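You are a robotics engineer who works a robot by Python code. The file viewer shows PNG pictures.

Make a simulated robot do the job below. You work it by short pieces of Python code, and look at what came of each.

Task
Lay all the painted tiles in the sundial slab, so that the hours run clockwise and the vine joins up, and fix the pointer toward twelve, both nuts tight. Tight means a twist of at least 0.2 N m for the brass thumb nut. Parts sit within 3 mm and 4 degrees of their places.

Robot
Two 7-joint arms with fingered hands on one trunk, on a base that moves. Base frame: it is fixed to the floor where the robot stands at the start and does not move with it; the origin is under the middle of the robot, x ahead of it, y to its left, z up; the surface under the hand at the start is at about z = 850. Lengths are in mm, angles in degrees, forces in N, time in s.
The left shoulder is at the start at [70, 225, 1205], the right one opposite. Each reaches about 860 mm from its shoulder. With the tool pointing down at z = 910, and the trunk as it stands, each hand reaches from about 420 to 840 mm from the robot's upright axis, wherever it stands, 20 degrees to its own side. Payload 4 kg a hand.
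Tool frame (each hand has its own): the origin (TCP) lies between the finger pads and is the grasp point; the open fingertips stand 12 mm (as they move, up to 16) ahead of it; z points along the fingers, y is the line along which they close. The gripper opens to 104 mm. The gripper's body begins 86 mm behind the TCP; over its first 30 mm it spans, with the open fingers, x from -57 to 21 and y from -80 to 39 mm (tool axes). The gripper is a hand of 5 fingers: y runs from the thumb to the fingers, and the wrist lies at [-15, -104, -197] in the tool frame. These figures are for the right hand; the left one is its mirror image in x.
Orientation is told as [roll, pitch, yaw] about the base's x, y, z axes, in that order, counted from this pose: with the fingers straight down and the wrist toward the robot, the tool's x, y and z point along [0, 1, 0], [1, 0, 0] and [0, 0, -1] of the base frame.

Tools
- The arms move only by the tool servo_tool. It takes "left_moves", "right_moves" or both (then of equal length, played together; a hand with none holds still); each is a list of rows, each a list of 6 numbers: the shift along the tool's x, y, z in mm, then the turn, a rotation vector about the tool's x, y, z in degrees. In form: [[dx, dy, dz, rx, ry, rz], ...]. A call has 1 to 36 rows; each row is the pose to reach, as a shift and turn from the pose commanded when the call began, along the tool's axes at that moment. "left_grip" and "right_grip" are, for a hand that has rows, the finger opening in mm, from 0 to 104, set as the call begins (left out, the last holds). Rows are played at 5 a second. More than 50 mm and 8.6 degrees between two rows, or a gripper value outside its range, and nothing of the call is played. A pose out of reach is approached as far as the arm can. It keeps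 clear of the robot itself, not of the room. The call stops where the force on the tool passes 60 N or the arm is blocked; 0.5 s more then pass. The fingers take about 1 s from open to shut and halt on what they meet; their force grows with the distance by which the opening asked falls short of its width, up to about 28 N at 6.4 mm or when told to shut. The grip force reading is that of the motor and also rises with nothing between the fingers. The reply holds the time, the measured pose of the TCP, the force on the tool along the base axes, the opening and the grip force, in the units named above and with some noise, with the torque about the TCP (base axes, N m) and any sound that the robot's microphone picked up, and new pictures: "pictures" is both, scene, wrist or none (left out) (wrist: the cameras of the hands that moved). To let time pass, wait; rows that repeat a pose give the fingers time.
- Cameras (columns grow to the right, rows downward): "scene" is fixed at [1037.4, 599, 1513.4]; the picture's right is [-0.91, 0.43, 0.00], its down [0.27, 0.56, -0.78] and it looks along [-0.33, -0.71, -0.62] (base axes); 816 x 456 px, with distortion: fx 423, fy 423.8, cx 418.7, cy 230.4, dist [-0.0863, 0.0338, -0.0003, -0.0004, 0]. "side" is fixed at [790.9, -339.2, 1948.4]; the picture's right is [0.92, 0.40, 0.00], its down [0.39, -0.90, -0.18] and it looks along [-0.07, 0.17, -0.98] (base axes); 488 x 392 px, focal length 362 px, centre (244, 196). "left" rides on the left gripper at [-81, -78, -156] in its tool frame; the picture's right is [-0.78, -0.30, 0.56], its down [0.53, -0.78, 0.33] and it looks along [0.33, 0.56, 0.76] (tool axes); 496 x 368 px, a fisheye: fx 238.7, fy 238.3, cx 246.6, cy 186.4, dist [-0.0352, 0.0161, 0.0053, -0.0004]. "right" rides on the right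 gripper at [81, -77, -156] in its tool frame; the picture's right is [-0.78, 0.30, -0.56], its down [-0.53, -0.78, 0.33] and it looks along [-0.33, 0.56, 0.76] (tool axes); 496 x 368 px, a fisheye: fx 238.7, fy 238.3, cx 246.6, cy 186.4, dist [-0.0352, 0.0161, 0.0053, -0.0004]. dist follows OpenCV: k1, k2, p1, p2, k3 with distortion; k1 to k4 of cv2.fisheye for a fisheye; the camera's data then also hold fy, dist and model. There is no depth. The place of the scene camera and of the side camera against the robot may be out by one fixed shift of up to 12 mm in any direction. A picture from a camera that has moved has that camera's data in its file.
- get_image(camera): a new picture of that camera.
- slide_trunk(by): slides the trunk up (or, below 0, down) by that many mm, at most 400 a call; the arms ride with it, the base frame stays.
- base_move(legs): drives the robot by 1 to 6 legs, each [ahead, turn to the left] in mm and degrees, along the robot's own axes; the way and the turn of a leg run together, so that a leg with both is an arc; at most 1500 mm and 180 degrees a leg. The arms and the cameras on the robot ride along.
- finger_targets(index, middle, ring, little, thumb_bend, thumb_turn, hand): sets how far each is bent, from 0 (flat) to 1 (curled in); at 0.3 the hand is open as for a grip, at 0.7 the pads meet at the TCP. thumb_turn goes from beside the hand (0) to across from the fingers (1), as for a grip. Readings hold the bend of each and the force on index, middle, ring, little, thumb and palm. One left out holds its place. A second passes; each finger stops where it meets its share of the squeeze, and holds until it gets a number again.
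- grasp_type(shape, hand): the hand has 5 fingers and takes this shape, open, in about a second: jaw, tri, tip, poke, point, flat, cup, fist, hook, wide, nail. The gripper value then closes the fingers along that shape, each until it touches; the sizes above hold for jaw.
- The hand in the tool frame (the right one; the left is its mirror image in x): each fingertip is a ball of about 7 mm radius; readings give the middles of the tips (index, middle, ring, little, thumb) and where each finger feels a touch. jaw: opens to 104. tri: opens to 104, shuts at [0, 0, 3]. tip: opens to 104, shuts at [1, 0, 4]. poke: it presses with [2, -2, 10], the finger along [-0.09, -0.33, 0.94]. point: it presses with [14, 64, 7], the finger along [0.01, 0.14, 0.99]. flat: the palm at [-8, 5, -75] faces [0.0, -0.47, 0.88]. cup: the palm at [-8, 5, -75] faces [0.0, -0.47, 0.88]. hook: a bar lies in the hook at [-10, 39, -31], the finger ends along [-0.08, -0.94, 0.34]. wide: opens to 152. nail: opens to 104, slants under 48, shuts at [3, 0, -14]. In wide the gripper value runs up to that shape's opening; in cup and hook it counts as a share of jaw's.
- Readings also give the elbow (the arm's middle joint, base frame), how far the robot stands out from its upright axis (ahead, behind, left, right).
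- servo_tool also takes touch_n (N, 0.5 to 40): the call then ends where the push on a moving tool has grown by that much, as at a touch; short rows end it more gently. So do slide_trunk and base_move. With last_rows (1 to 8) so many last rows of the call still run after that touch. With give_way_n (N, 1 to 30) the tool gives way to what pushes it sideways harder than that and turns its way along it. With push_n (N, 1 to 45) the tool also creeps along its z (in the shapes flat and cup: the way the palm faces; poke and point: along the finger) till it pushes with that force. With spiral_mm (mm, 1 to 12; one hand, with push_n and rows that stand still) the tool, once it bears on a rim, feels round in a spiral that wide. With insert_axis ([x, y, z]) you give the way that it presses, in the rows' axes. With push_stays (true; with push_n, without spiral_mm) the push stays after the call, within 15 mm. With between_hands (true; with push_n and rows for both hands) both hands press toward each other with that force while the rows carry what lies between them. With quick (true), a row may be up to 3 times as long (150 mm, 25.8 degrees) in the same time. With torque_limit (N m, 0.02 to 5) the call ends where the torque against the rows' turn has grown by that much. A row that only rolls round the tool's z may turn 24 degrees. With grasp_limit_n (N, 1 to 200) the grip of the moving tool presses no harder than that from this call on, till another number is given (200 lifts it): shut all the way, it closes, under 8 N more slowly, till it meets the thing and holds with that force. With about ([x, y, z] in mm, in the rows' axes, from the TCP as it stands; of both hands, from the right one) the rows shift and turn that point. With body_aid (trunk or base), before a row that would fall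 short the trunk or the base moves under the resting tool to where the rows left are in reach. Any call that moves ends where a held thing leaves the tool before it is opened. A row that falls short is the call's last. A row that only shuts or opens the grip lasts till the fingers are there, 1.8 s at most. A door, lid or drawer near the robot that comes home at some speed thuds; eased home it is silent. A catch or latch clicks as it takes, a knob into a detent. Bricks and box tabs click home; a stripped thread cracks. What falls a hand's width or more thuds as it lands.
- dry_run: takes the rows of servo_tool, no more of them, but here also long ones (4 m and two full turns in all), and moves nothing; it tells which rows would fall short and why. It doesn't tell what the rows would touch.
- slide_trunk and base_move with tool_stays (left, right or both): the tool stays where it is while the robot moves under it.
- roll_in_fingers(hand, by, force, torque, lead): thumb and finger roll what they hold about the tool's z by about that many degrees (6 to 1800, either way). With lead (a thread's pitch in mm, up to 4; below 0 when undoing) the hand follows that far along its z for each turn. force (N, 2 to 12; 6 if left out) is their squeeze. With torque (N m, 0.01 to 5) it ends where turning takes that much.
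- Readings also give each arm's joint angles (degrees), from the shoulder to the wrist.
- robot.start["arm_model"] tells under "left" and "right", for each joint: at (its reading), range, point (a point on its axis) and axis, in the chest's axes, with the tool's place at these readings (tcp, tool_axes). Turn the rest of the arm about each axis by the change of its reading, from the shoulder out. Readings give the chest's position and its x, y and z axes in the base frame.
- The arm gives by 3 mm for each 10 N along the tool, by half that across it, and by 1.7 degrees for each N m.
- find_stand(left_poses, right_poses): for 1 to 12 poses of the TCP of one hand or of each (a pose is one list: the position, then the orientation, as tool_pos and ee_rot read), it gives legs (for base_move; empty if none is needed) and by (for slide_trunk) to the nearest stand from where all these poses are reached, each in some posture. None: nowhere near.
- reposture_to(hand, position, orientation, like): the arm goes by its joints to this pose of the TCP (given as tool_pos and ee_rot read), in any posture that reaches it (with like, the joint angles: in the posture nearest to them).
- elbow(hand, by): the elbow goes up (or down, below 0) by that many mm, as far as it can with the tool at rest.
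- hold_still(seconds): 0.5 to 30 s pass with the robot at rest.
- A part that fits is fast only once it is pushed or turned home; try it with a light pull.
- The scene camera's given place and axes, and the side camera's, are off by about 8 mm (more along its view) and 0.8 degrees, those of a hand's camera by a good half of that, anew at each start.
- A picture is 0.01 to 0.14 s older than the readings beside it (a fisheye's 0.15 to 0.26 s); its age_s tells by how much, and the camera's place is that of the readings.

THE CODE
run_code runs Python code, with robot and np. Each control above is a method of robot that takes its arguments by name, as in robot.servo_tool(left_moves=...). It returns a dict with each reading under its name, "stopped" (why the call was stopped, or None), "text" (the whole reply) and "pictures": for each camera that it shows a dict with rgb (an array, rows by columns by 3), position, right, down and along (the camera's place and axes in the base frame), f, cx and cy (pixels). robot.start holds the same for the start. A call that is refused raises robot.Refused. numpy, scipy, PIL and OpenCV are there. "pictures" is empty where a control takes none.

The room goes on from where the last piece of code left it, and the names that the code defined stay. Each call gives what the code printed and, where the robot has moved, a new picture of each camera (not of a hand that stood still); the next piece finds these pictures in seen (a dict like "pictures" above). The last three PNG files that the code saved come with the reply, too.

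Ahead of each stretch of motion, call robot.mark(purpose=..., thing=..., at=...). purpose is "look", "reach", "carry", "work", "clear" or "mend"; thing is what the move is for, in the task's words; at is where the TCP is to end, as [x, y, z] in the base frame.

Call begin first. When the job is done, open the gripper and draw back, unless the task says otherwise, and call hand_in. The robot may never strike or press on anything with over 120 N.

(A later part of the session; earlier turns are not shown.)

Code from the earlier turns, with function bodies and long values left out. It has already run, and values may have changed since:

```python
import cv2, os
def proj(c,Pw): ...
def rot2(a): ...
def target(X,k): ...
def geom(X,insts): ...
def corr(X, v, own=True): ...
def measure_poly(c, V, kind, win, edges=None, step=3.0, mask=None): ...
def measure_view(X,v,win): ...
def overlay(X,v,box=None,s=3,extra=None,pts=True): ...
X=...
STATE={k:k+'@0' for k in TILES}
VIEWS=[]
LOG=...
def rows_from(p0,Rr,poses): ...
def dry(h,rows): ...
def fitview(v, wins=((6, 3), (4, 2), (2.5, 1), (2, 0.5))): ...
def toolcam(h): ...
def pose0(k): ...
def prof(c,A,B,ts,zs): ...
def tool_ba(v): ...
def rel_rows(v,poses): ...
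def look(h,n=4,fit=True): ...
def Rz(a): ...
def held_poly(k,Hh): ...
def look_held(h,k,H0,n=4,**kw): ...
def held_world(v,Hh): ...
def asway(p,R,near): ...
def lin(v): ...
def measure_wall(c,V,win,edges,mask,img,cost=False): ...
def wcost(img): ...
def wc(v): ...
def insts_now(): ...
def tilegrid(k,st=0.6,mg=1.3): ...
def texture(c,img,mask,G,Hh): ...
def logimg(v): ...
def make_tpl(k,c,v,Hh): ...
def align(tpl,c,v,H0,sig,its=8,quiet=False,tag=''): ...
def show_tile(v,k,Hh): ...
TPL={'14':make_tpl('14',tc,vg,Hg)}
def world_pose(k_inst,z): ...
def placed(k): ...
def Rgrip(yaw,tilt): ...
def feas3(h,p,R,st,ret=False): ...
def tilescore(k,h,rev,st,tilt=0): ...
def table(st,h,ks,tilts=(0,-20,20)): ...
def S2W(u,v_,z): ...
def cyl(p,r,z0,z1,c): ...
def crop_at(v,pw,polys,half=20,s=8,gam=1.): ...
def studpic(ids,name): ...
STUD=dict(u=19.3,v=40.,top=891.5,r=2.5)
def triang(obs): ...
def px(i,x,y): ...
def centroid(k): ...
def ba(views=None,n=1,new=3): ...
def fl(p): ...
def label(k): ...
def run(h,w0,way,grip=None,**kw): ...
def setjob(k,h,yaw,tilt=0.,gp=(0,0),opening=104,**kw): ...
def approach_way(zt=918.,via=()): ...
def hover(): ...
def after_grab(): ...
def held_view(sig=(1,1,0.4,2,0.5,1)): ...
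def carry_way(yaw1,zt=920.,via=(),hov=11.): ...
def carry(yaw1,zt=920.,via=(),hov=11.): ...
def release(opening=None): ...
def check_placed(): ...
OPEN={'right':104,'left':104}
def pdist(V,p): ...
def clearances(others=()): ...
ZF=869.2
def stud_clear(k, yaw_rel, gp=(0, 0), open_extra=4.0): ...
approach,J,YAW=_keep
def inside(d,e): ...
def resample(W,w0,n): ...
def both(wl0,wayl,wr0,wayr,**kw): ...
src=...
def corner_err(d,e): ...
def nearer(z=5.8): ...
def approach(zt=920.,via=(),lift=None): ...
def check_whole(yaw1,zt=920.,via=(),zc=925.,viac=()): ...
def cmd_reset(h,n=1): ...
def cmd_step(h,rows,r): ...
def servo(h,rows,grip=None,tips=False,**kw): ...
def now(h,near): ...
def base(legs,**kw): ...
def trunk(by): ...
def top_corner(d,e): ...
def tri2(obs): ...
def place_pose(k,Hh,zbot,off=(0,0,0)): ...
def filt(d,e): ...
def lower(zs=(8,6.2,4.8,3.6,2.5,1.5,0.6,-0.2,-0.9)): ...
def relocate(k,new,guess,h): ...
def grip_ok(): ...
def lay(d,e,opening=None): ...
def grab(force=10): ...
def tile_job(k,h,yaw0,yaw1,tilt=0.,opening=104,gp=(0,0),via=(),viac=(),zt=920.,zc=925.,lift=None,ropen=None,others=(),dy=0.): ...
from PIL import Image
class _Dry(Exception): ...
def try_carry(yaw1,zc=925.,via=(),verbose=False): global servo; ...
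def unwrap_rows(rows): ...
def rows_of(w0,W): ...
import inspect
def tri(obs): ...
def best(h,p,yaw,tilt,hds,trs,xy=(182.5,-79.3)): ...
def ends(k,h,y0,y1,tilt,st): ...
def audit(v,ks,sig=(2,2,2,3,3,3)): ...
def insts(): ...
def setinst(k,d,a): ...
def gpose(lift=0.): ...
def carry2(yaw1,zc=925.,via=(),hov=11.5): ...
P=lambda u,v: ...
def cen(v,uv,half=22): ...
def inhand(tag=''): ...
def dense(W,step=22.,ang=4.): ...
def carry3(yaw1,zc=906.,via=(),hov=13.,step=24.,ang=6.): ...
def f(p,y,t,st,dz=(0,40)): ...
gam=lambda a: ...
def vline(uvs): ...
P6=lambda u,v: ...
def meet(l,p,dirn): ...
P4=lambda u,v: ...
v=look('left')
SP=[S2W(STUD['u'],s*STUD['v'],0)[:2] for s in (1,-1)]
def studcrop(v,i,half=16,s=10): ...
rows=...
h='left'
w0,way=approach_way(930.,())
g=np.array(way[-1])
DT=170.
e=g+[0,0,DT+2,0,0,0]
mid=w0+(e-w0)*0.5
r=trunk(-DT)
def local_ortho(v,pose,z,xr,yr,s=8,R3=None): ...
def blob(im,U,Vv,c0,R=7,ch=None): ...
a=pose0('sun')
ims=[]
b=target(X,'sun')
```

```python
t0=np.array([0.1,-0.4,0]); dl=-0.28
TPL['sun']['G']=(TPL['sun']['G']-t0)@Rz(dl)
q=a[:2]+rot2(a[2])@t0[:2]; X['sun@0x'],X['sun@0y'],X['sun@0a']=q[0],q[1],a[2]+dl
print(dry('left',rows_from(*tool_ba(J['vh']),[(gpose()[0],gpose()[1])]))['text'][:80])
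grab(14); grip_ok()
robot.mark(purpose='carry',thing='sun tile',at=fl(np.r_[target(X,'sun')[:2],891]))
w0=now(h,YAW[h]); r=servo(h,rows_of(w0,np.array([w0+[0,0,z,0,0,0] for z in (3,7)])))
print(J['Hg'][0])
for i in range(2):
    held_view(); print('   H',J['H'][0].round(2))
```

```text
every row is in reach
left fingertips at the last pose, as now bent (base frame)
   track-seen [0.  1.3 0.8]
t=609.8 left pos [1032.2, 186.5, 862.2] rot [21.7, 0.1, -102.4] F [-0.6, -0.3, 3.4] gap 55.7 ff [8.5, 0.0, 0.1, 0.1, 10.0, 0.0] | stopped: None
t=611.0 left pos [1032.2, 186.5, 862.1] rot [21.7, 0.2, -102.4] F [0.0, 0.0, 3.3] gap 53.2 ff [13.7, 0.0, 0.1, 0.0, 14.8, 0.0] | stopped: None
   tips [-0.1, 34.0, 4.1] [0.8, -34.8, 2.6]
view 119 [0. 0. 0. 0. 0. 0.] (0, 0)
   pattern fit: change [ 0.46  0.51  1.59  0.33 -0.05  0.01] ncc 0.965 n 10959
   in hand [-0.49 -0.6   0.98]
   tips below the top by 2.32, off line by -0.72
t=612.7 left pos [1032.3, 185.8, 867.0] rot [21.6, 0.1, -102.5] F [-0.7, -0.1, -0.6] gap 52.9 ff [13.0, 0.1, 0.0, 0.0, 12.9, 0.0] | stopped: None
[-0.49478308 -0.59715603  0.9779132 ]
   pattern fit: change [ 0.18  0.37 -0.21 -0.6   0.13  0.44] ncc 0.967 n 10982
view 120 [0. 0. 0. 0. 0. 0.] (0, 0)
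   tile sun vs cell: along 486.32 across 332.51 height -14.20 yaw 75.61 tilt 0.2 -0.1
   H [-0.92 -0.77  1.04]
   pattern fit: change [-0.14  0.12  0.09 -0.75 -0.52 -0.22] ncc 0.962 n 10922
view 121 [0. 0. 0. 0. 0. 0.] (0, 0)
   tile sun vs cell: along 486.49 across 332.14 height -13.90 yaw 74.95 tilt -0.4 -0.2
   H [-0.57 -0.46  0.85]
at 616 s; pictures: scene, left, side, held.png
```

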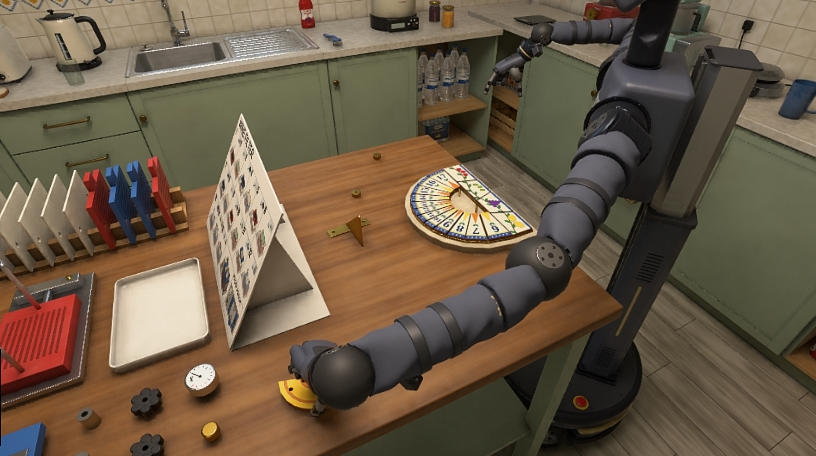

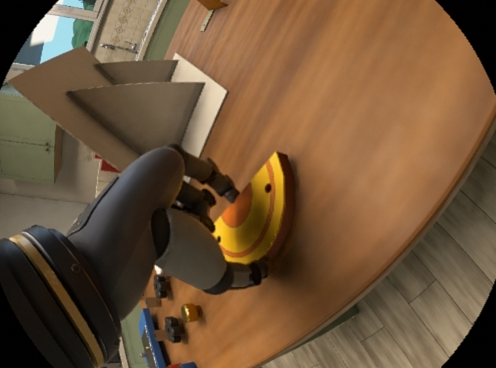

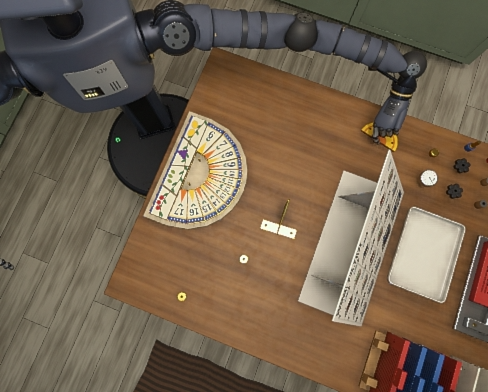

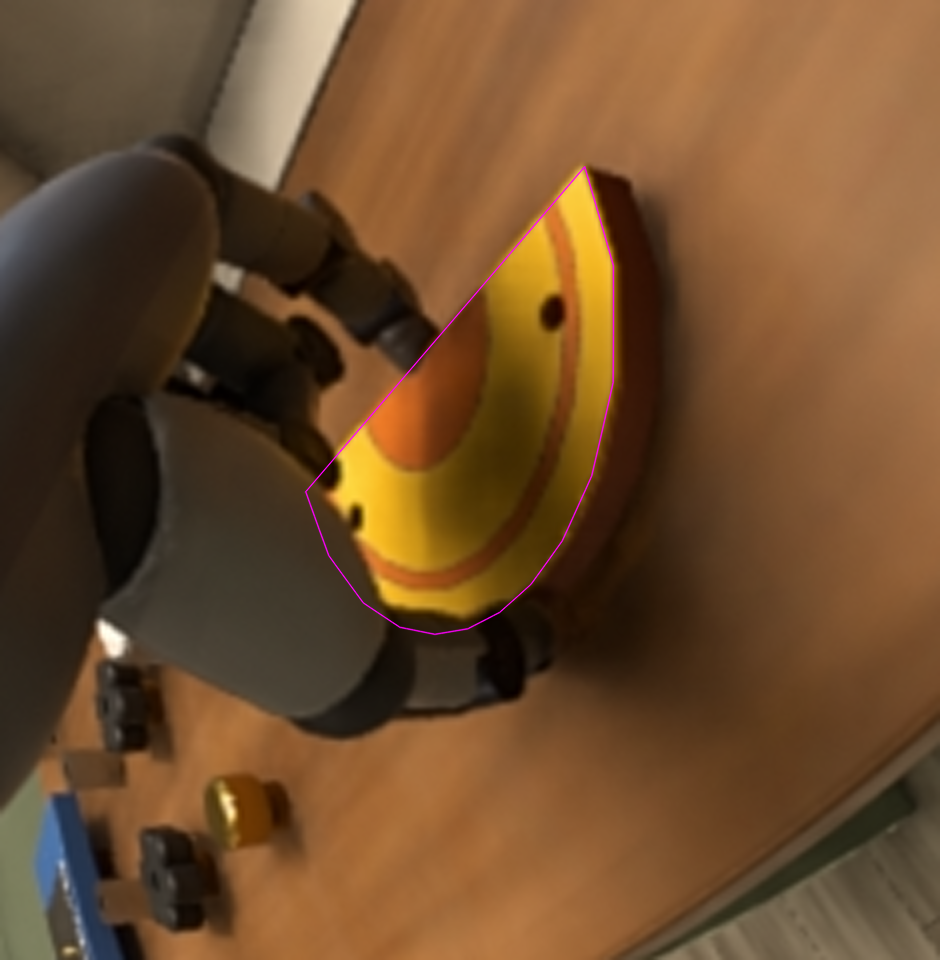

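```python
for r in LOG[-6:]:
    print(r['t'],r['left_tool_pos'],r['left_finger_gap'],r['left_grip_force'],r['left_bend'],r['left_finger forces'],r['left_fingertips'][0],r['left_fingertips'][4],r['left_ft_force'])
print(LOG[-3]['text'][:900])
for i in range(2):
    held_view(); print('   H',J['H'][0].round(2))
```

```text
595.3 [608.0, -33.4, 927.8] 94.1 0.1 [0.32, 0.93, 0.95, 0.96, 0.35, 0.97] [0.0, 0.0, 0.0, 0.0, 0.1, 0.0] [-0.3, 56.2, 2.6] [-0.1, -57.4, 2.4] [0.1, 0.7, 0.1]
602.2 [1030.5, 185.9, 1052.1] 69.3 0.0 [0.44, 0.93, 0.95, 0.96, 0.43, 1.0] [0.0, 0.0, 0.0, 0.0, 0.0, 0.0] [0.1, 40.6, 4.2] [0.3, -40.7, 3.2] [-1.3, -0.2, 0.5]
605.0 [1029.8, 187.1, 882.7] 69.3 0.0 [0.44, 0.93, 0.95, 0.96, 0.43, 1.0] [0.0, 0.1, 0.0, 0.1, 0.0, 0.0] [0.1, 40.6, 4.2] [0.3, -40.7, 3.2] [-0.2, -0.9, -0.3]
609.8 [1032.2, 186.5, 862.2] 55.7 0.9 [0.49, 0.95, 0.97, 0.98, 0.48, 1.0] [8.5, 0.0, 0.1, 0.1, 10.0, 0.0] [-0.1, 34.0, 4.1] [0.9, -34.8, 2.8] [-0.6, -0.3, 3.4]
611.0 [1032.2, 186.5, 862.1] 53.2 14.0 [0.49, 1.0, 1.0, 1.0, 0.49, 1.0] [13.7, 0.0, 0.1, 0.0, 14.8, 0.0] [-0.1, 34.0, 4.1] [0.8, -34.8, 2.6] [0.0, 0.0, 3.3]
612.7 [1032.3, 185.8, 867.0] 52.9 13.9 [0.49, 1.0, 1.0, 1.0, 0.49, 1.0] [13.0, 0.1, 0.0, 0.0, 12.9, 0.0] [-0.1, 34.0, 4.1] [0.7, -34.8, 2.9] [-0.7, -0.1, -0.6]
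t: 609.8
left_tool_pos: [1032.2, 186.5, 862.2]
left_ee_rot: [21.7, 0.1, -102.4]
left_ft_force: [-0.6, -0.3, 3.4]
left_moment: [0.09, 0.01, 0.02]
left_finger_gap: 55.7
left_grip_force: 0.9
left_shape: tip
left_bend: [0.49, 0.95, 0.97, 0.98, 0.48, 1.0]
left_finger forces: [8.5, 0.0, 0.1, 0.1, 10.0, 0.0]
left_fingertips: [[-0.1, 34.0, 4.1], [9.3, -2.8, -50.1], [25.0, -6.6, -59.5], [35.9, -8.8, -64.4], [0.9, -34.8, 2.8]]
left_touch: [[-0.5, 31.3, 4.9], -, -, -, [-0.8, -32.0, 5.3]]
left_joint angles: [34.8, 73.9, -16.5, 29.0, -71.2, 82.2, 61.7]
left_elbow: [691.4, 257.9, 1069.2]
right_tool_pos: [171.0, -578.6, 958.8]
right_ee_rot: [0.3, 0.0, -33.9]
right_ft_force: [0.7, 0.3, 0.2]
right_moment: [0.02, -0.01, 0.03]
right_finger_gap: 90.4
right_grip_force: 0.1
right_shape: tip
right_bend: [0.32, 0.93, 0.95, 0.96, 0.35, 0.97]
right_finger forces: [0.0, 0.0, 0.1, 0.0, 0.1, 0.0]
right_fingertips: [
   pattern fit: change [-0.09  0.38 -0.01 -0.66 -0.12  0.29] ncc 0.963 n 10959
view 122 [0. 0. 0. 0. 0. 0.] (0, 0)
   tile sun vs cell: along 486.25 across 332.26 height -14.00 yaw 75.46 tilt -0.0 -0.1
   H [-0.85 -0.51  0.85]
   pattern fit: change [-0.08  0.38 -0.   -0.66 -0.12  0.29] ncc 0.962 n 10959
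view 123 [0. 0. 0. 0. 0. 0.] (0, 0)
   tile sun vs cell: along 486.24 across 332.26 height -13.99 yaw 75.47 tilt -0.0 -0.2
   H [-0.85 -0.51  0.84]
at 621 s; pictures: held.png
```

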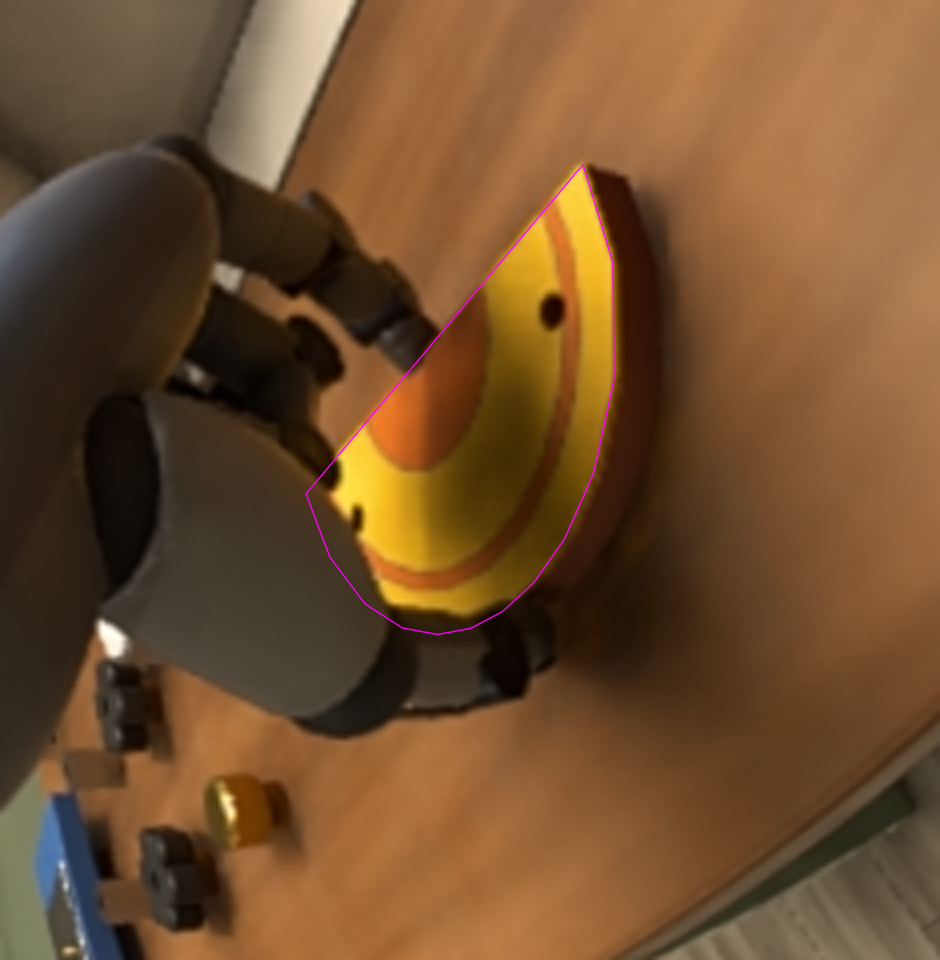

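```python
d,e=carry3(-178.,zc=915.,via=[(850,150,905,.25)],hov=26.5,step=28.); print(J['H'][0]); print(dry('left',rel_rows(J['v'],[place_pose('sun',J['H'],ZF+8)]))['text'][:60])
```

```text
27 [[1032.2  186.9  915.    21.7    0.1 -102.5]
 [ 850.   150.   905.    21.6    0.  -121.4]
 [ 557.2 -163.3  915.    21.4   -0.1 -178.1]
 [ 557.2 -163.3  906.8   21.4   -0.1 -178.1]]
t=629.3 left pos [558.1, -163.8, 905.2] rot [21.4, 0.2, -178.2] F [-0.1, 0.8, -1.1] gap 52.5 ff [13.2, 0.0, 0.1, 0.0, 13.1, 0.0] | stopped: None
   q [-43.9, 131.2, 22.3, 125.3, -21.0, 35.5, 53.4] [703.6, 138.2, 1287.5]
   pattern fit: change [-0.05  0.84 -0.24 -1.91 -1.09  0.12] ncc 0.939 n 10926
view 124 [ 0.29  0.23 -0.76  0.07  0.09  0.06] (1201, 0.22)
   tile sun vs cell: along 1.39 across 0.49 height 24.58 yaw -0.41 tilt -1.1 -1.3
[-1.36294043 -0.55034059  0.87909531]
every row is in reach
left fingertips at the last pose, as n
at 632 s; pictures: scene, left, side, held.png
```

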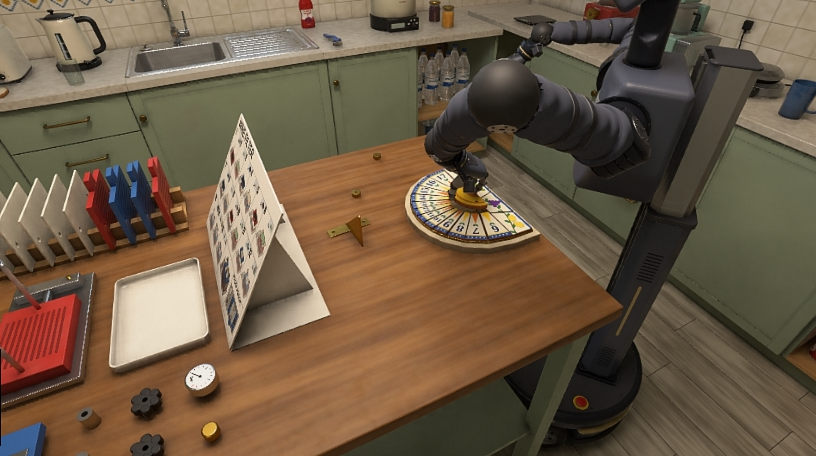

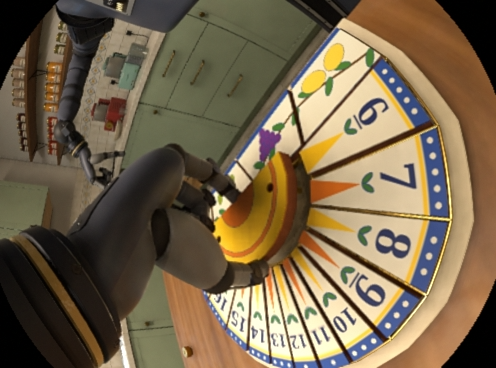

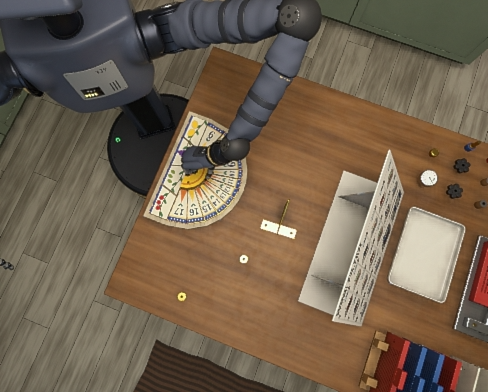

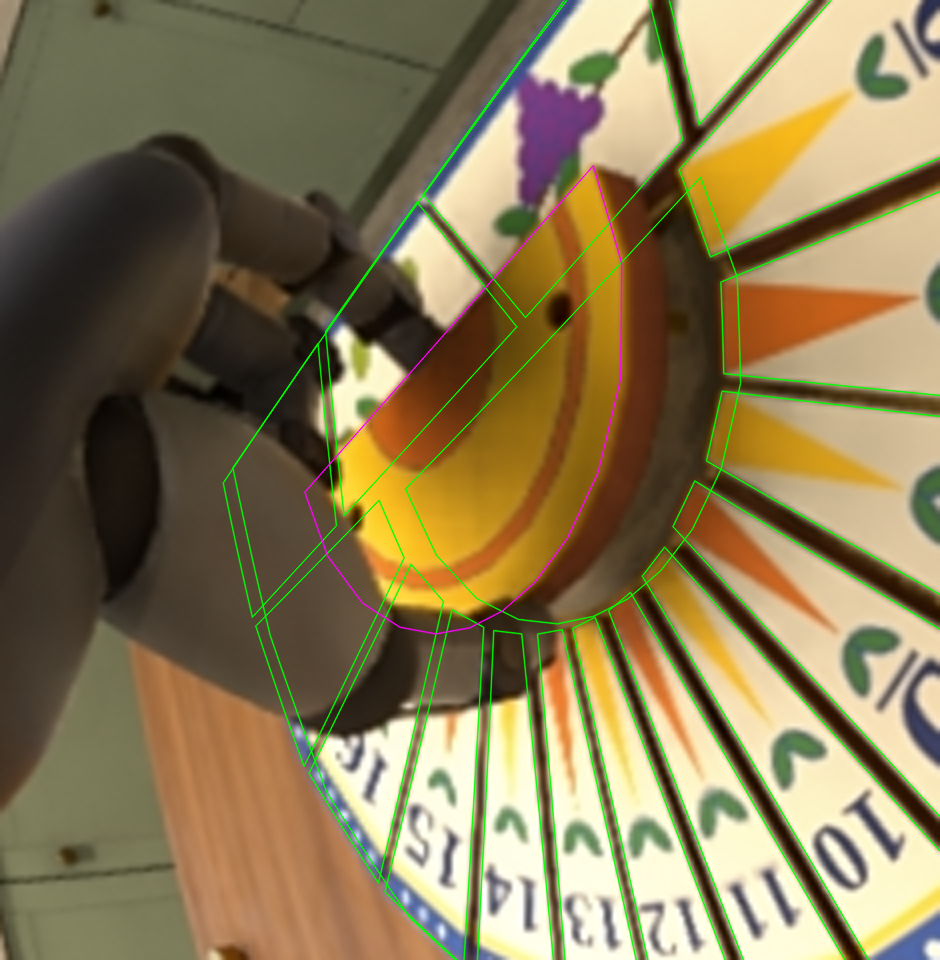

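```python
from scipy.optimize import least_squares
from scipy.spatial.transform import Rotation as Rot
from scipy.ndimage import map_coordinates, gaussian_filter
def feats(rgb):
    f=np.asarray(rgb,np.float32)+6; hue=f[...,1]/f[...,0]; L=np.log(f[...,0]); return gaussian_filter(hue,0.6),gaussian_filter(L,0.6)-gaussian_filter(L,2.5)
def sunpts():
    xs=np.arange(-28,29,0.6); ys=np.arange(-59,59,0.6); U,Vv=np.meshgrid(xs,ys); U=U.ravel(); Vv=Vv.ravel(); r=np.hypot(U+31.5,Vv)
    dh=np.minimum(np.hypot(U+11.7,Vv-40),np.hypot(U+11.7,Vv+40))
    A=(U>-26)&(dh>6)&((abs(r-25.5)<4)|(abs(r-49.5)<5.5)); B=(dh<6)
    return np.c_[U,Vv,0*U][A],np.c_[U,Vv,0*U][B]
PA,PB=sunpts()
def samp(F,uv): return map_coordinates(F,[uv[:,1],uv[:,0]],order=3,mode='nearest')
def sunfit(v,H0,sig=(1,1,.3,3,.3,1),ref=None):
    vr,cr,Hr=ref; Fr=feats(vr['rgb']); F=feats(v['rgb']); c=toolcam('left'); mk=v.get('mask')
    def uvs(c,H,P): return proj(c,P@H[1].T+H[0])
    ok=[]
    for P in (PA,PB):
        uv=uvs(c,H0,P); m=HM[np.clip(uv[:,1].round().astype(int),0,367),np.clip(uv[:,0].round().astype(int),0,495)]; ok.append(~m)
    Pa,Pb=PA[ok[0]],PB[ok[1]]; ta=samp(Fr[0],uvs(cr,Hr,Pa)); tb=samp(Fr[1],uvs(cr,Hr,Pb))
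    def Hof(x): return (H0[0]+H0[1]@x[:3],H0[1]@Rot.from_rotvec(np.radians(x[3:])).as_matrix())
    z=lambda q:(q-q.mean())/q.std()
    def res(x):
        H=Hof(x); return np.r_[(z(samp(F[0],uvs(c,H,Pa)))-z(ta))*0.5,(z(samp(F[1],uvs(c,H,Pb)))-z(tb))*0.7,x/np.array(sig)]
    s=least_squares(res,np.zeros(6),diff_step=None,x_scale=1,jac='3-point'); print('   sunfit',s.x.round(2),'rms',np.sqrt(np.mean(s.fun**2)).round(3),len(Pa),len(Pb)); return Hof(s.x)
# hand mask by hand: polygon around the fingers in the held picture (6x crop from 160,150?)
HM=np.zeros((368,496),np.uint8)
cv2.fillPoly(HM,[np.array([(0,368),(0,150),(200,150),(240,196),(236,206),(228,206),(214,200),(220,226),(217,240),(224,252),(236,256),(262,258),(270,300),(200,368)],np.int32)],1); HM=HM>0
a=pose0('sun') if STATE['sun'] else np.array([X['sun@0'+s] for s in 'xya'])
Hw=(np.r_[q[0],q[1],859.3],Rz(77.63+dl)); ref=(VIEWS[118],corr(X,VIEWS[118]),Hw); print(a,Hw[0])
for j in (119,123,124):
    Hh=sunfit(VIEWS[j],J['Hg'],ref=ref); show_tile(VIEWS[j],'sun',Hh)
im=np.clip(VIEWS[124]['rgb'],0,255).astype(np.uint8).copy(); im[HM]=im[HM]//2+[60,0,60]
Image.fromarray(im[140:300,180:340]).resize((960,960),Image.BICUBIC).save('/tmp/m.png')
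```

```text
[1032.44274338  186.82226152   77.62849196] [1032.86674004  186.83566287  859.3       ]
   sunfit [-0.02 -0.01 -0.1   0.04  0.04 -0.1 ] rms 0.073 4395 486
   tile sun vs cell: along 486.89 across 333.08 height -18.27 yaw 75.22 tilt -0.0 0.4
   sunfit [-0.2   0.29 -0.2  -0.63  0.02  0.19] rms 0.077 4395 486
   tile sun vs cell: along 486.33 across 332.13 height -14.19 yaw 75.36 tilt 0.1 -0.1
   sunfit [-0.14  0.83 -0.39 -2.22 -0.35  0.34] rms 0.129 4395 486
   tile sun vs cell: along 1.29 across 0.48 height 24.43 yaw -0.19 tilt -0.4 -1.6
at 632 s; pictures: m.png
```

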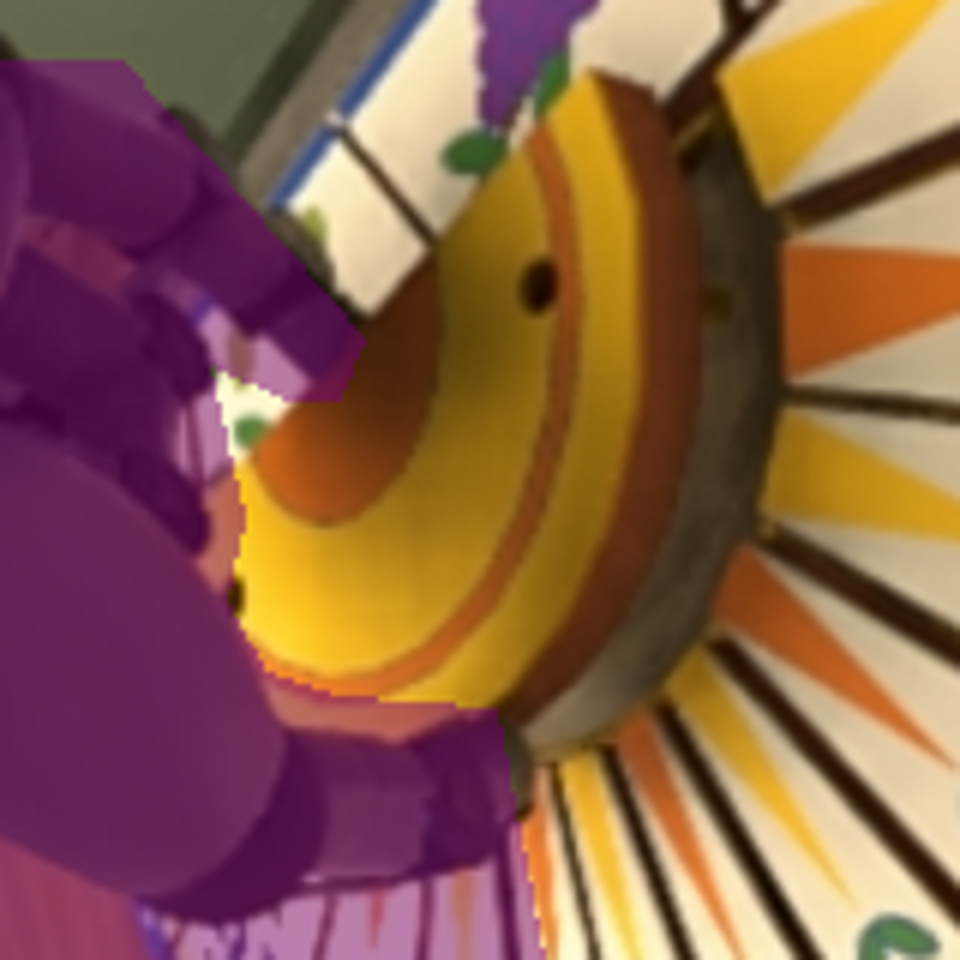

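```python
H1=J['H']; dR=Rot.from_matrix(H1[1].T@Hh[1]).as_rotvec(); J['H']=((H1[0]*0.35+Hh[0]*0.65),H1[1]@Rot.from_rotvec(dR*0.65).as_matrix()); J['off']=np.zeros(3)
Hkeep=J['H']
d,e=lower([25,24.6,23.8,23,22.2,21.4,20.5,19.2,17.5,15.5,13.5,12,11,10,9.2,8.5])
Hh=sunfit(J['v'],Hkeep,ref=ref); show_tile(J['v'],'sun',Hh); print(LOG[-1].get('left_touch'),LOG[-1]['left_moment'])
```

```text
t=636.7 left pos [558.7, -164.2, 898.0] rot [20.0, -0.7, -177.7] F [0.3, -0.1, -2.1] gap 52.3 ff [12.9, 0.1, 0.1, 0.0, 13.1, 0.0] | stopped: stopped in row 11 (left hand): the force on the tool changed by as much as was asked; the commanded pose now lies on the row's line, as far along as the tool got
   pattern fit: change [ 0.18  1.27 -0.37  0.81 -0.94  0.66] ncc 0.930 n 11253
Traceback (most recent call last):
  File "code120", line 3, in <module>
    d,e=lower([25,24.6,23.8,23,22.2,21.4,20.5,19.2,17.5,15.5,13.5,12,11,10,9.2,8.5])
        ~~~~~^^^^^^^^^^^^^^^^^^^^^^^^^^^^^^^^^^^^^^^^^^^^^^^^^^^^^^^^^^^^^^^^^^^^^^^
  File "code62", line 10, in lower
    return held_view()
  File "code11", line 20, in fitview
    measure_view(X,v,win); solve(X,[v],f,lambda k,X:((0,5.) if int(k[-1])<3 else (0,0.5)),3,cs)
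    ~~~~~~~~~~~~^^^^^^^^^
  File "code119", line 12, in samp
    def samp(F,uv): return map_coordinates(F,[uv[:,1],uv[:,0]],order=3,mode='nearest')
                           ~~~~~~~~~~~~~~~^^^^^^^^^^^^^^^^^^^^^^^^^^^^^^^^^^^^^^^^^^^^
RuntimeError: invalid shape for coordinate array
at 637 s; pictures: scene, left, side
```

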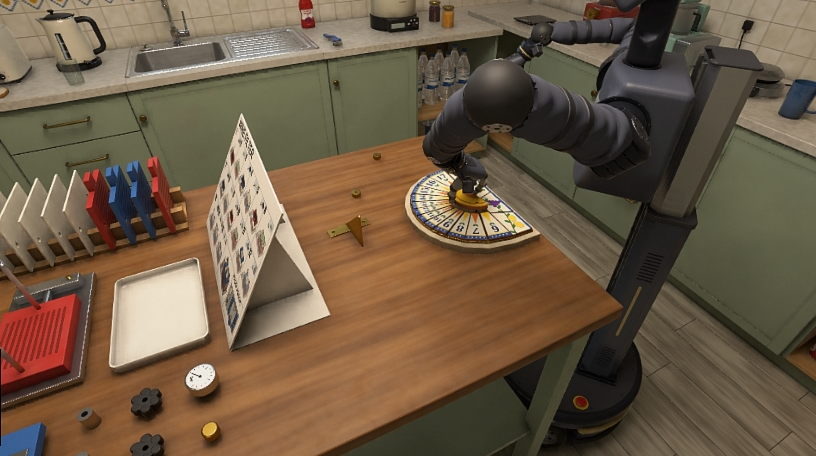

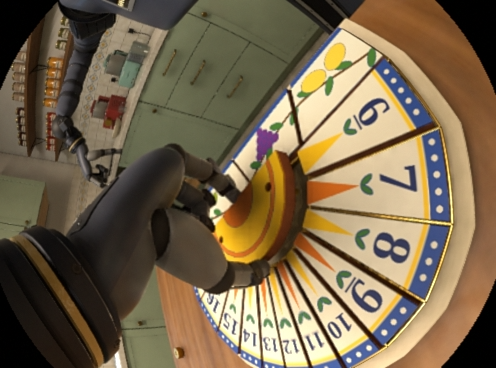

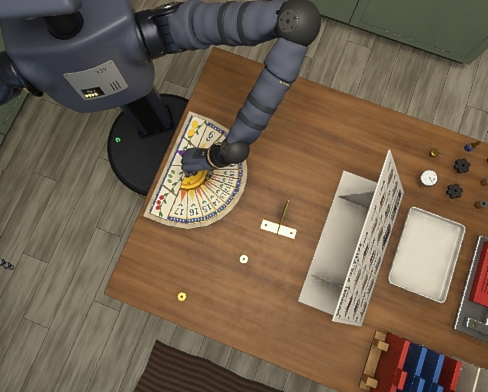

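```python
import linecache,dis,gc,types
sunsamp=samp
cands=[o for o in gc.get_objects() if isinstance(o,types.FunctionType) and o.__name__=='samp']; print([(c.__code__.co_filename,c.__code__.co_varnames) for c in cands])
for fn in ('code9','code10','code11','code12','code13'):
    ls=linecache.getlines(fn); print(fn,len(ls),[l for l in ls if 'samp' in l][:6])
users=[k for k,o in list(globals().items()) if isinstance(o,types.FunctionType) and 'samp' in o.__code__.co_names]; print(users,measure_view.__code__.co_filename)
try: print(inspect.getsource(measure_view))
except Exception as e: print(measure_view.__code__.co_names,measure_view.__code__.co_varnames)
```

```text
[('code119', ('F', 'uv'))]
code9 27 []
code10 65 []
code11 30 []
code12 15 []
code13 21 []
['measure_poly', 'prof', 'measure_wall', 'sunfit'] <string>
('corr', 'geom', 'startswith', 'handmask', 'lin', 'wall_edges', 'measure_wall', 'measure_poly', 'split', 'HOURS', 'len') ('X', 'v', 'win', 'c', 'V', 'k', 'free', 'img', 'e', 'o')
at 637 s; pictures: none, as the robot has not moved
```

```python
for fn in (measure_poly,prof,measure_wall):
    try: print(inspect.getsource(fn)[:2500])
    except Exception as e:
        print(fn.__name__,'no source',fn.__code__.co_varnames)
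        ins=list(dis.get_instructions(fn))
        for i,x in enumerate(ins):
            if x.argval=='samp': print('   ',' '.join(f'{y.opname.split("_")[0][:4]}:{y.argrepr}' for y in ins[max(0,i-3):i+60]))
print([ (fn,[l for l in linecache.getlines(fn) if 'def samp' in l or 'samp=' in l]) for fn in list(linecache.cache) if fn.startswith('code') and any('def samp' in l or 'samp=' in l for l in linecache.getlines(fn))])
```

```text
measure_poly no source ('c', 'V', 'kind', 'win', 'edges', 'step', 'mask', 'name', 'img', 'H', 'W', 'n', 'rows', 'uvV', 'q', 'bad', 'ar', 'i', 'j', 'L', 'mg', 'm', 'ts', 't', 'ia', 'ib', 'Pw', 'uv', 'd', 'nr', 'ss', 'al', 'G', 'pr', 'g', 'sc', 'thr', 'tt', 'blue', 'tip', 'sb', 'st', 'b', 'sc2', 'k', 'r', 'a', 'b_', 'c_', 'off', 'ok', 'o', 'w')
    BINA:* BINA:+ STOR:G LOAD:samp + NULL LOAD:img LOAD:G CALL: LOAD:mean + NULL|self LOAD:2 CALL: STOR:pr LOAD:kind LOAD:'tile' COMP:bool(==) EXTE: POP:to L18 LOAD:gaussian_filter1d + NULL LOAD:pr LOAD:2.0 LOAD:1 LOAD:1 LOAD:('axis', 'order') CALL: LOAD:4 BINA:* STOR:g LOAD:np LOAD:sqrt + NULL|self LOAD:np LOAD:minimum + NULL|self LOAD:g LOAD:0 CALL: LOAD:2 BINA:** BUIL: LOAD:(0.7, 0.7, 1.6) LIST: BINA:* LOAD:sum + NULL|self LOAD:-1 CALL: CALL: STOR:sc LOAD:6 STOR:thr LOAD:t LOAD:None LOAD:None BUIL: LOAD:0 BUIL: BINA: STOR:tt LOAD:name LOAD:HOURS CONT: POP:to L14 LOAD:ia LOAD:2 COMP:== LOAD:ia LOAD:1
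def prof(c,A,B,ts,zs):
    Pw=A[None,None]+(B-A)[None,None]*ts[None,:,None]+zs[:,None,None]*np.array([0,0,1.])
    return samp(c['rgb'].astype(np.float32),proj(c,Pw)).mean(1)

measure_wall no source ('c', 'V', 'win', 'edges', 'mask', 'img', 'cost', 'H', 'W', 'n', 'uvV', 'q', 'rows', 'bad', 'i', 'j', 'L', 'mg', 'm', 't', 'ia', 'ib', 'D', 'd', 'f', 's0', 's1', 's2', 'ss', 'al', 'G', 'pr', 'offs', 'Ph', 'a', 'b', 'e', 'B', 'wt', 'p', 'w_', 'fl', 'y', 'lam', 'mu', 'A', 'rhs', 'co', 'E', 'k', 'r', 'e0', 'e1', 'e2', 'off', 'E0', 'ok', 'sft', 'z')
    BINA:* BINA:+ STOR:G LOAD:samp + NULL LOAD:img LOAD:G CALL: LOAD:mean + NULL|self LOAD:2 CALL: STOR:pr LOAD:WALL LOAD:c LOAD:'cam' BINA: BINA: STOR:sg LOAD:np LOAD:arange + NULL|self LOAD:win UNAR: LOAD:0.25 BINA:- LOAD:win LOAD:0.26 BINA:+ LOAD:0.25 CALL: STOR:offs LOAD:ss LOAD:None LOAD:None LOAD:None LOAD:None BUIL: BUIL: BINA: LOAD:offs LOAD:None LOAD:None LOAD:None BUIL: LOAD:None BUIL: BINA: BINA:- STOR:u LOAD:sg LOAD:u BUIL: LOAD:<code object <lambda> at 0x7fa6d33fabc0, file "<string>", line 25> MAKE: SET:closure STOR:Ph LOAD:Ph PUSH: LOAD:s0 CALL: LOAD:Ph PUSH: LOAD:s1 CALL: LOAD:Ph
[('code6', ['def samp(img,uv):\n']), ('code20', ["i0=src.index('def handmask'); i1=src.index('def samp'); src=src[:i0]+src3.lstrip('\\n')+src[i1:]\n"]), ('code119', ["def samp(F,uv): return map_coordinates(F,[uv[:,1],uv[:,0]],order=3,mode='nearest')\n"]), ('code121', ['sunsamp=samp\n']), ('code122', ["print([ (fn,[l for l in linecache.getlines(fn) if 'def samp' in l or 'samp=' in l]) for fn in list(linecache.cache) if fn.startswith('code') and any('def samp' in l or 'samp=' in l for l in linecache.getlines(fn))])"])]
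at 637 s; pictures: none, as the robot has not moved
```

```python
i0=src.index('def samp'); i1=src.index('\ndef ',i0+5); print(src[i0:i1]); exec(src[i0:i1])
_s=''.join(linecache.getlines('code119')); j0=_s.index('def sunfit'); j1=_s.index('# hand mask'); exec(_s[j0:j1].replace('samp(','sunsamp('))
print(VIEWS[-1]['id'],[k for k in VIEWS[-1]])
if 'obs' not in VIEWS[-1] or VIEWS[-1].get('obs') is None: fitview(VIEWS[-1])
J['H']=Hkeep; d,e=held_view()
Hh=sunfit(J['v'],Hkeep,ref=ref); show_tile(J['v'],'sun',Hh); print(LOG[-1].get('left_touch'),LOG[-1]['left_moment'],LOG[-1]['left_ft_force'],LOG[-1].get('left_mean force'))
r=robot.hold_still(seconds=1.0); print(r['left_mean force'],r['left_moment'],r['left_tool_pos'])
```

```text
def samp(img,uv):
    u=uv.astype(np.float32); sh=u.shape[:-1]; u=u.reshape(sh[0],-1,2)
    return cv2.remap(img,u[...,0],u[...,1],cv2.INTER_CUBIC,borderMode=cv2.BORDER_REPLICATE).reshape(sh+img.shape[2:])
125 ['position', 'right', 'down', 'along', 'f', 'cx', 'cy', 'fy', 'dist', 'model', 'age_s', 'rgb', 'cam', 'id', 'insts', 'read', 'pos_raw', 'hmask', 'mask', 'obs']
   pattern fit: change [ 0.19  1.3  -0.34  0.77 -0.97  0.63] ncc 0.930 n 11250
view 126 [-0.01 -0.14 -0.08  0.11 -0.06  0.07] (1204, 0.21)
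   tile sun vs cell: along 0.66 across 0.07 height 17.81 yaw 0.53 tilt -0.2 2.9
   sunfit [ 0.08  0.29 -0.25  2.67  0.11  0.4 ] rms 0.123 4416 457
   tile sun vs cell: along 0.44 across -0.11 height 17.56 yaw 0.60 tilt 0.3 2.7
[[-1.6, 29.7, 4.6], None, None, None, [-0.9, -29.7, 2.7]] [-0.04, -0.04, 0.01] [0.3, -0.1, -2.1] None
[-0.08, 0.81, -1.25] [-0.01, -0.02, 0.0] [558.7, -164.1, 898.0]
at 643 s; pictures: scene, side, held.png
```

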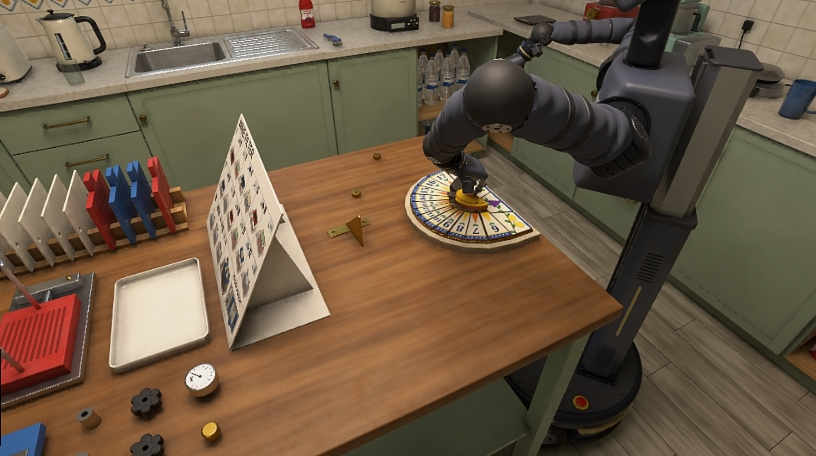

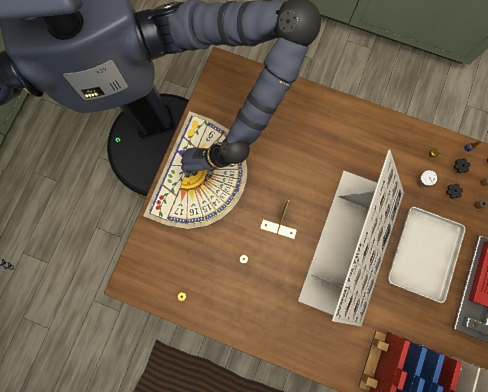

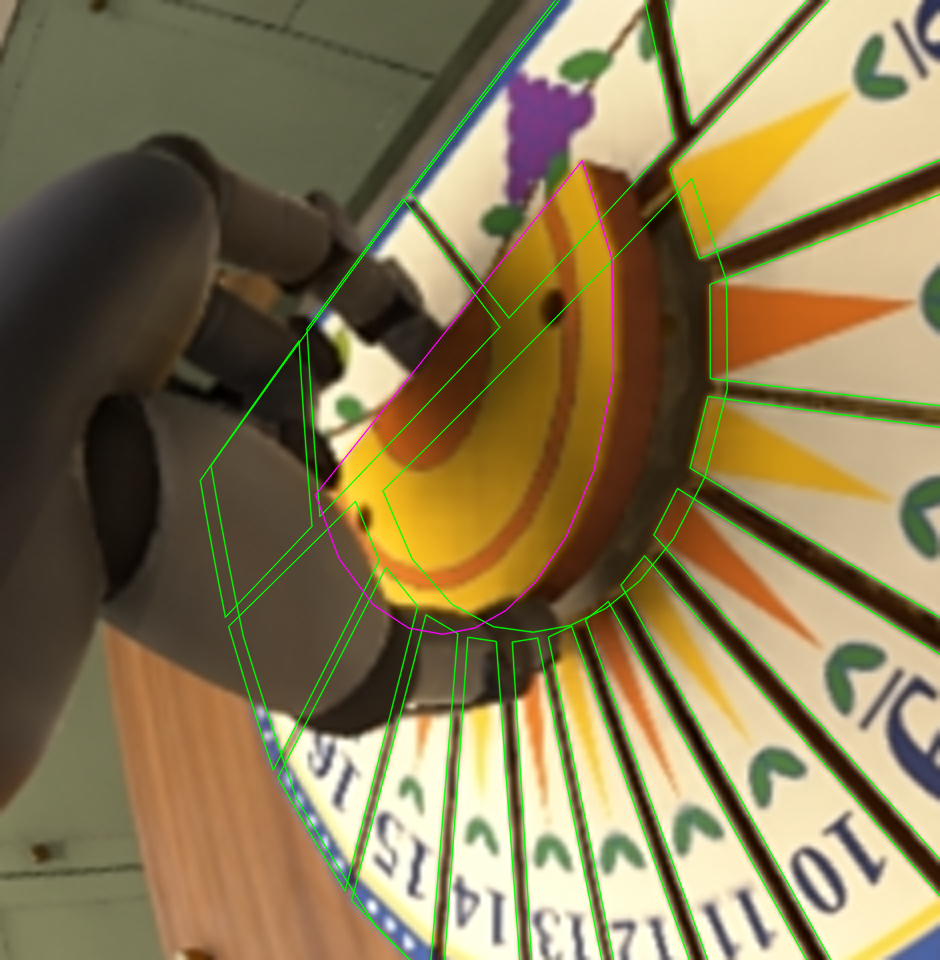

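```python
def mixH(Ha,Hb,w): 
    dR=Rot.from_matrix(Ha[1].T@Hb[1]).as_rotvec(); return (Ha[0]*(1-w)+Hb[0]*w,Ha[1]@Rot.from_rotvec(dR*w).as_matrix())
J['H']=Hkeep=mixH(J['H'],Hh,0.7)
d,e=lower([17,15.5,14,12.8,11.7,10.8,10,9.2,8.5,7.8])
Hh=sunfit(J['v'],Hkeep,ref=ref); show_tile(J['v'],'sun',Hh); print(LOG[-1].get('left_touch'),LOG[-1]['left_moment'])
```

```text
t=646.5 left pos [558.4, -164.1, 898.0] rot [22.8, -0.4, -178.2] F [-0.5, 1.3, -1.3] gap 52.2 ff [13.2, 0.0, 0.0, 0.0, 13.3, 0.1] | stopped: stopped in row 4 (left hand): the force on the tool changed by as much as was asked; the commanded pose now lies on the row's line, as far along as the tool got
   pattern fit: change [ 0.12  1.24 -0.22 -1.37 -1.44  0.08] ncc 0.911 n 11095
view 127 [ 0.7  -0.7   0.43  0.02 -0.01 -0.09] (1221, 0.21)
   tile sun vs cell: along -0.31 across 0.48 height 16.36 yaw -0.51 tilt -1.0 -2.0
   sunfit [-0.2  -0.27 -0.2  -2.24 -0.22 -0.19] rms 0.14 4511 587
   tile sun vs cell: along -0.60 across 0.13 height 15.88 yaw -0.15 tilt -0.4 -2.3
[[-0.2, 30.0, 3.7], None, None, None, [0.8, -29.0, 3.1]] [-0.01, -0.03, 0.0]
at 647 s; pictures: scene, side, held.png
```

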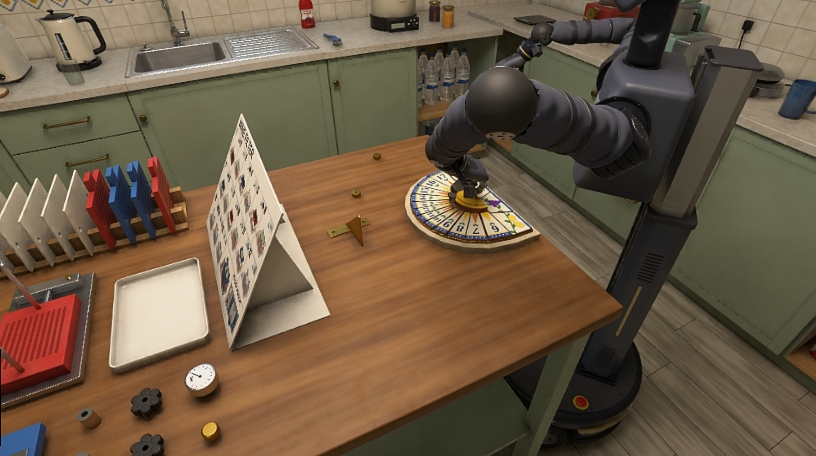

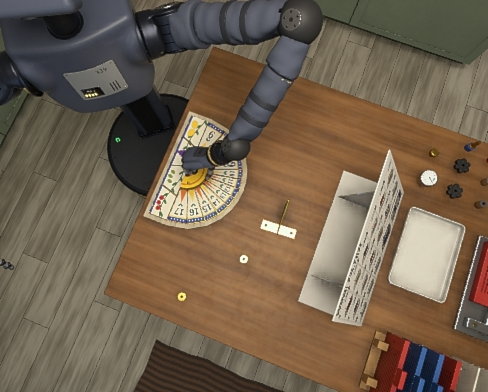

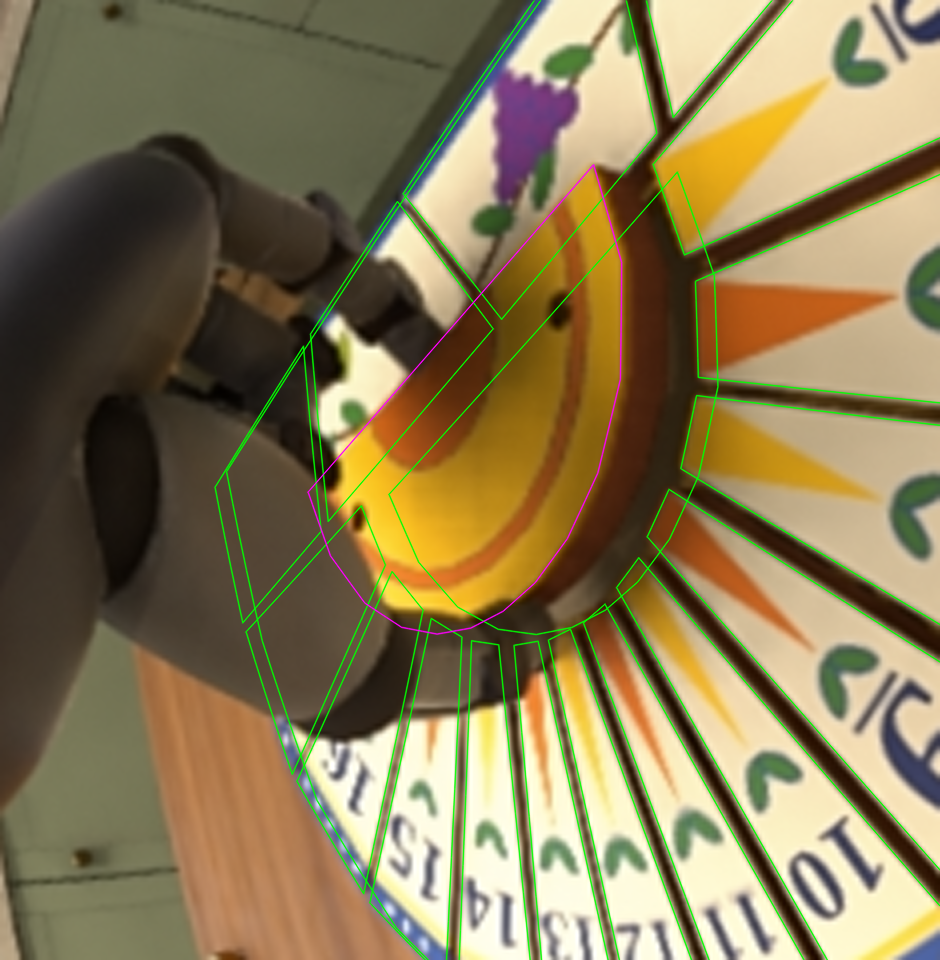

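```python
Hn=mixH(J['H'],Hh,0.7); J['H']=Hkeep=mixH(Hkeep,Hn,0.55)
r=servo('left',rel_rows(J['v'],[place_pose('sun',J['H'],ZF+z,(0,0,0)) for z in (15,13.5,12.2,11.2,10.3,9.5,8.8,8.1,7.5)]),touch_n=3.5)
d,e=held_view()
Hh=sunfit(J['v'],Hkeep,ref=ref); show_tile(J['v'],'sun',Hh); print(LOG[-1].get('left_touch'),LOG[-1]['left_moment'])
```

```text
t=650.5 left pos [558.1, -165.3, 895.0] rot [21.3, -0.7, -178.3] F [-1.2, 0.3, -0.7] gap 52.2 ff [13.1, 0.0, 0.0, 0.1, 14.2, 0.0] | stopped: stopped in row 4 (left hand): the force on the tool changed by as much as was asked; the commanded pose now lies on the row's line, as far along as the tool got
   pattern fit: change [ 0.14  1.44 -0.08 -0.97 -1.05  0.52] ncc 0.886 n 11102
view 128 [ 1.19  0.04  0.08  0.16 -0.04  0.01] (1229, 0.2)
   tile sun vs cell: along 0.40 across 0.35 height 13.56 yaw -0.11 tilt -0.3 -0.3
   sunfit [-0.17  0.05  0.01 -0.66  0.23  0.48] rms 0.137 4474 539
   tile sun vs cell: along 0.05 across 0.05 height 13.10 yaw 0.34 tilt 0.1 -0.5
[[-1.8, 29.8, 3.7], None, None, None, [-0.7, -29.9, 3.8]] [-0.01, -0.07, 0.02]
at 651 s; pictures: scene, left, side, held.png
```

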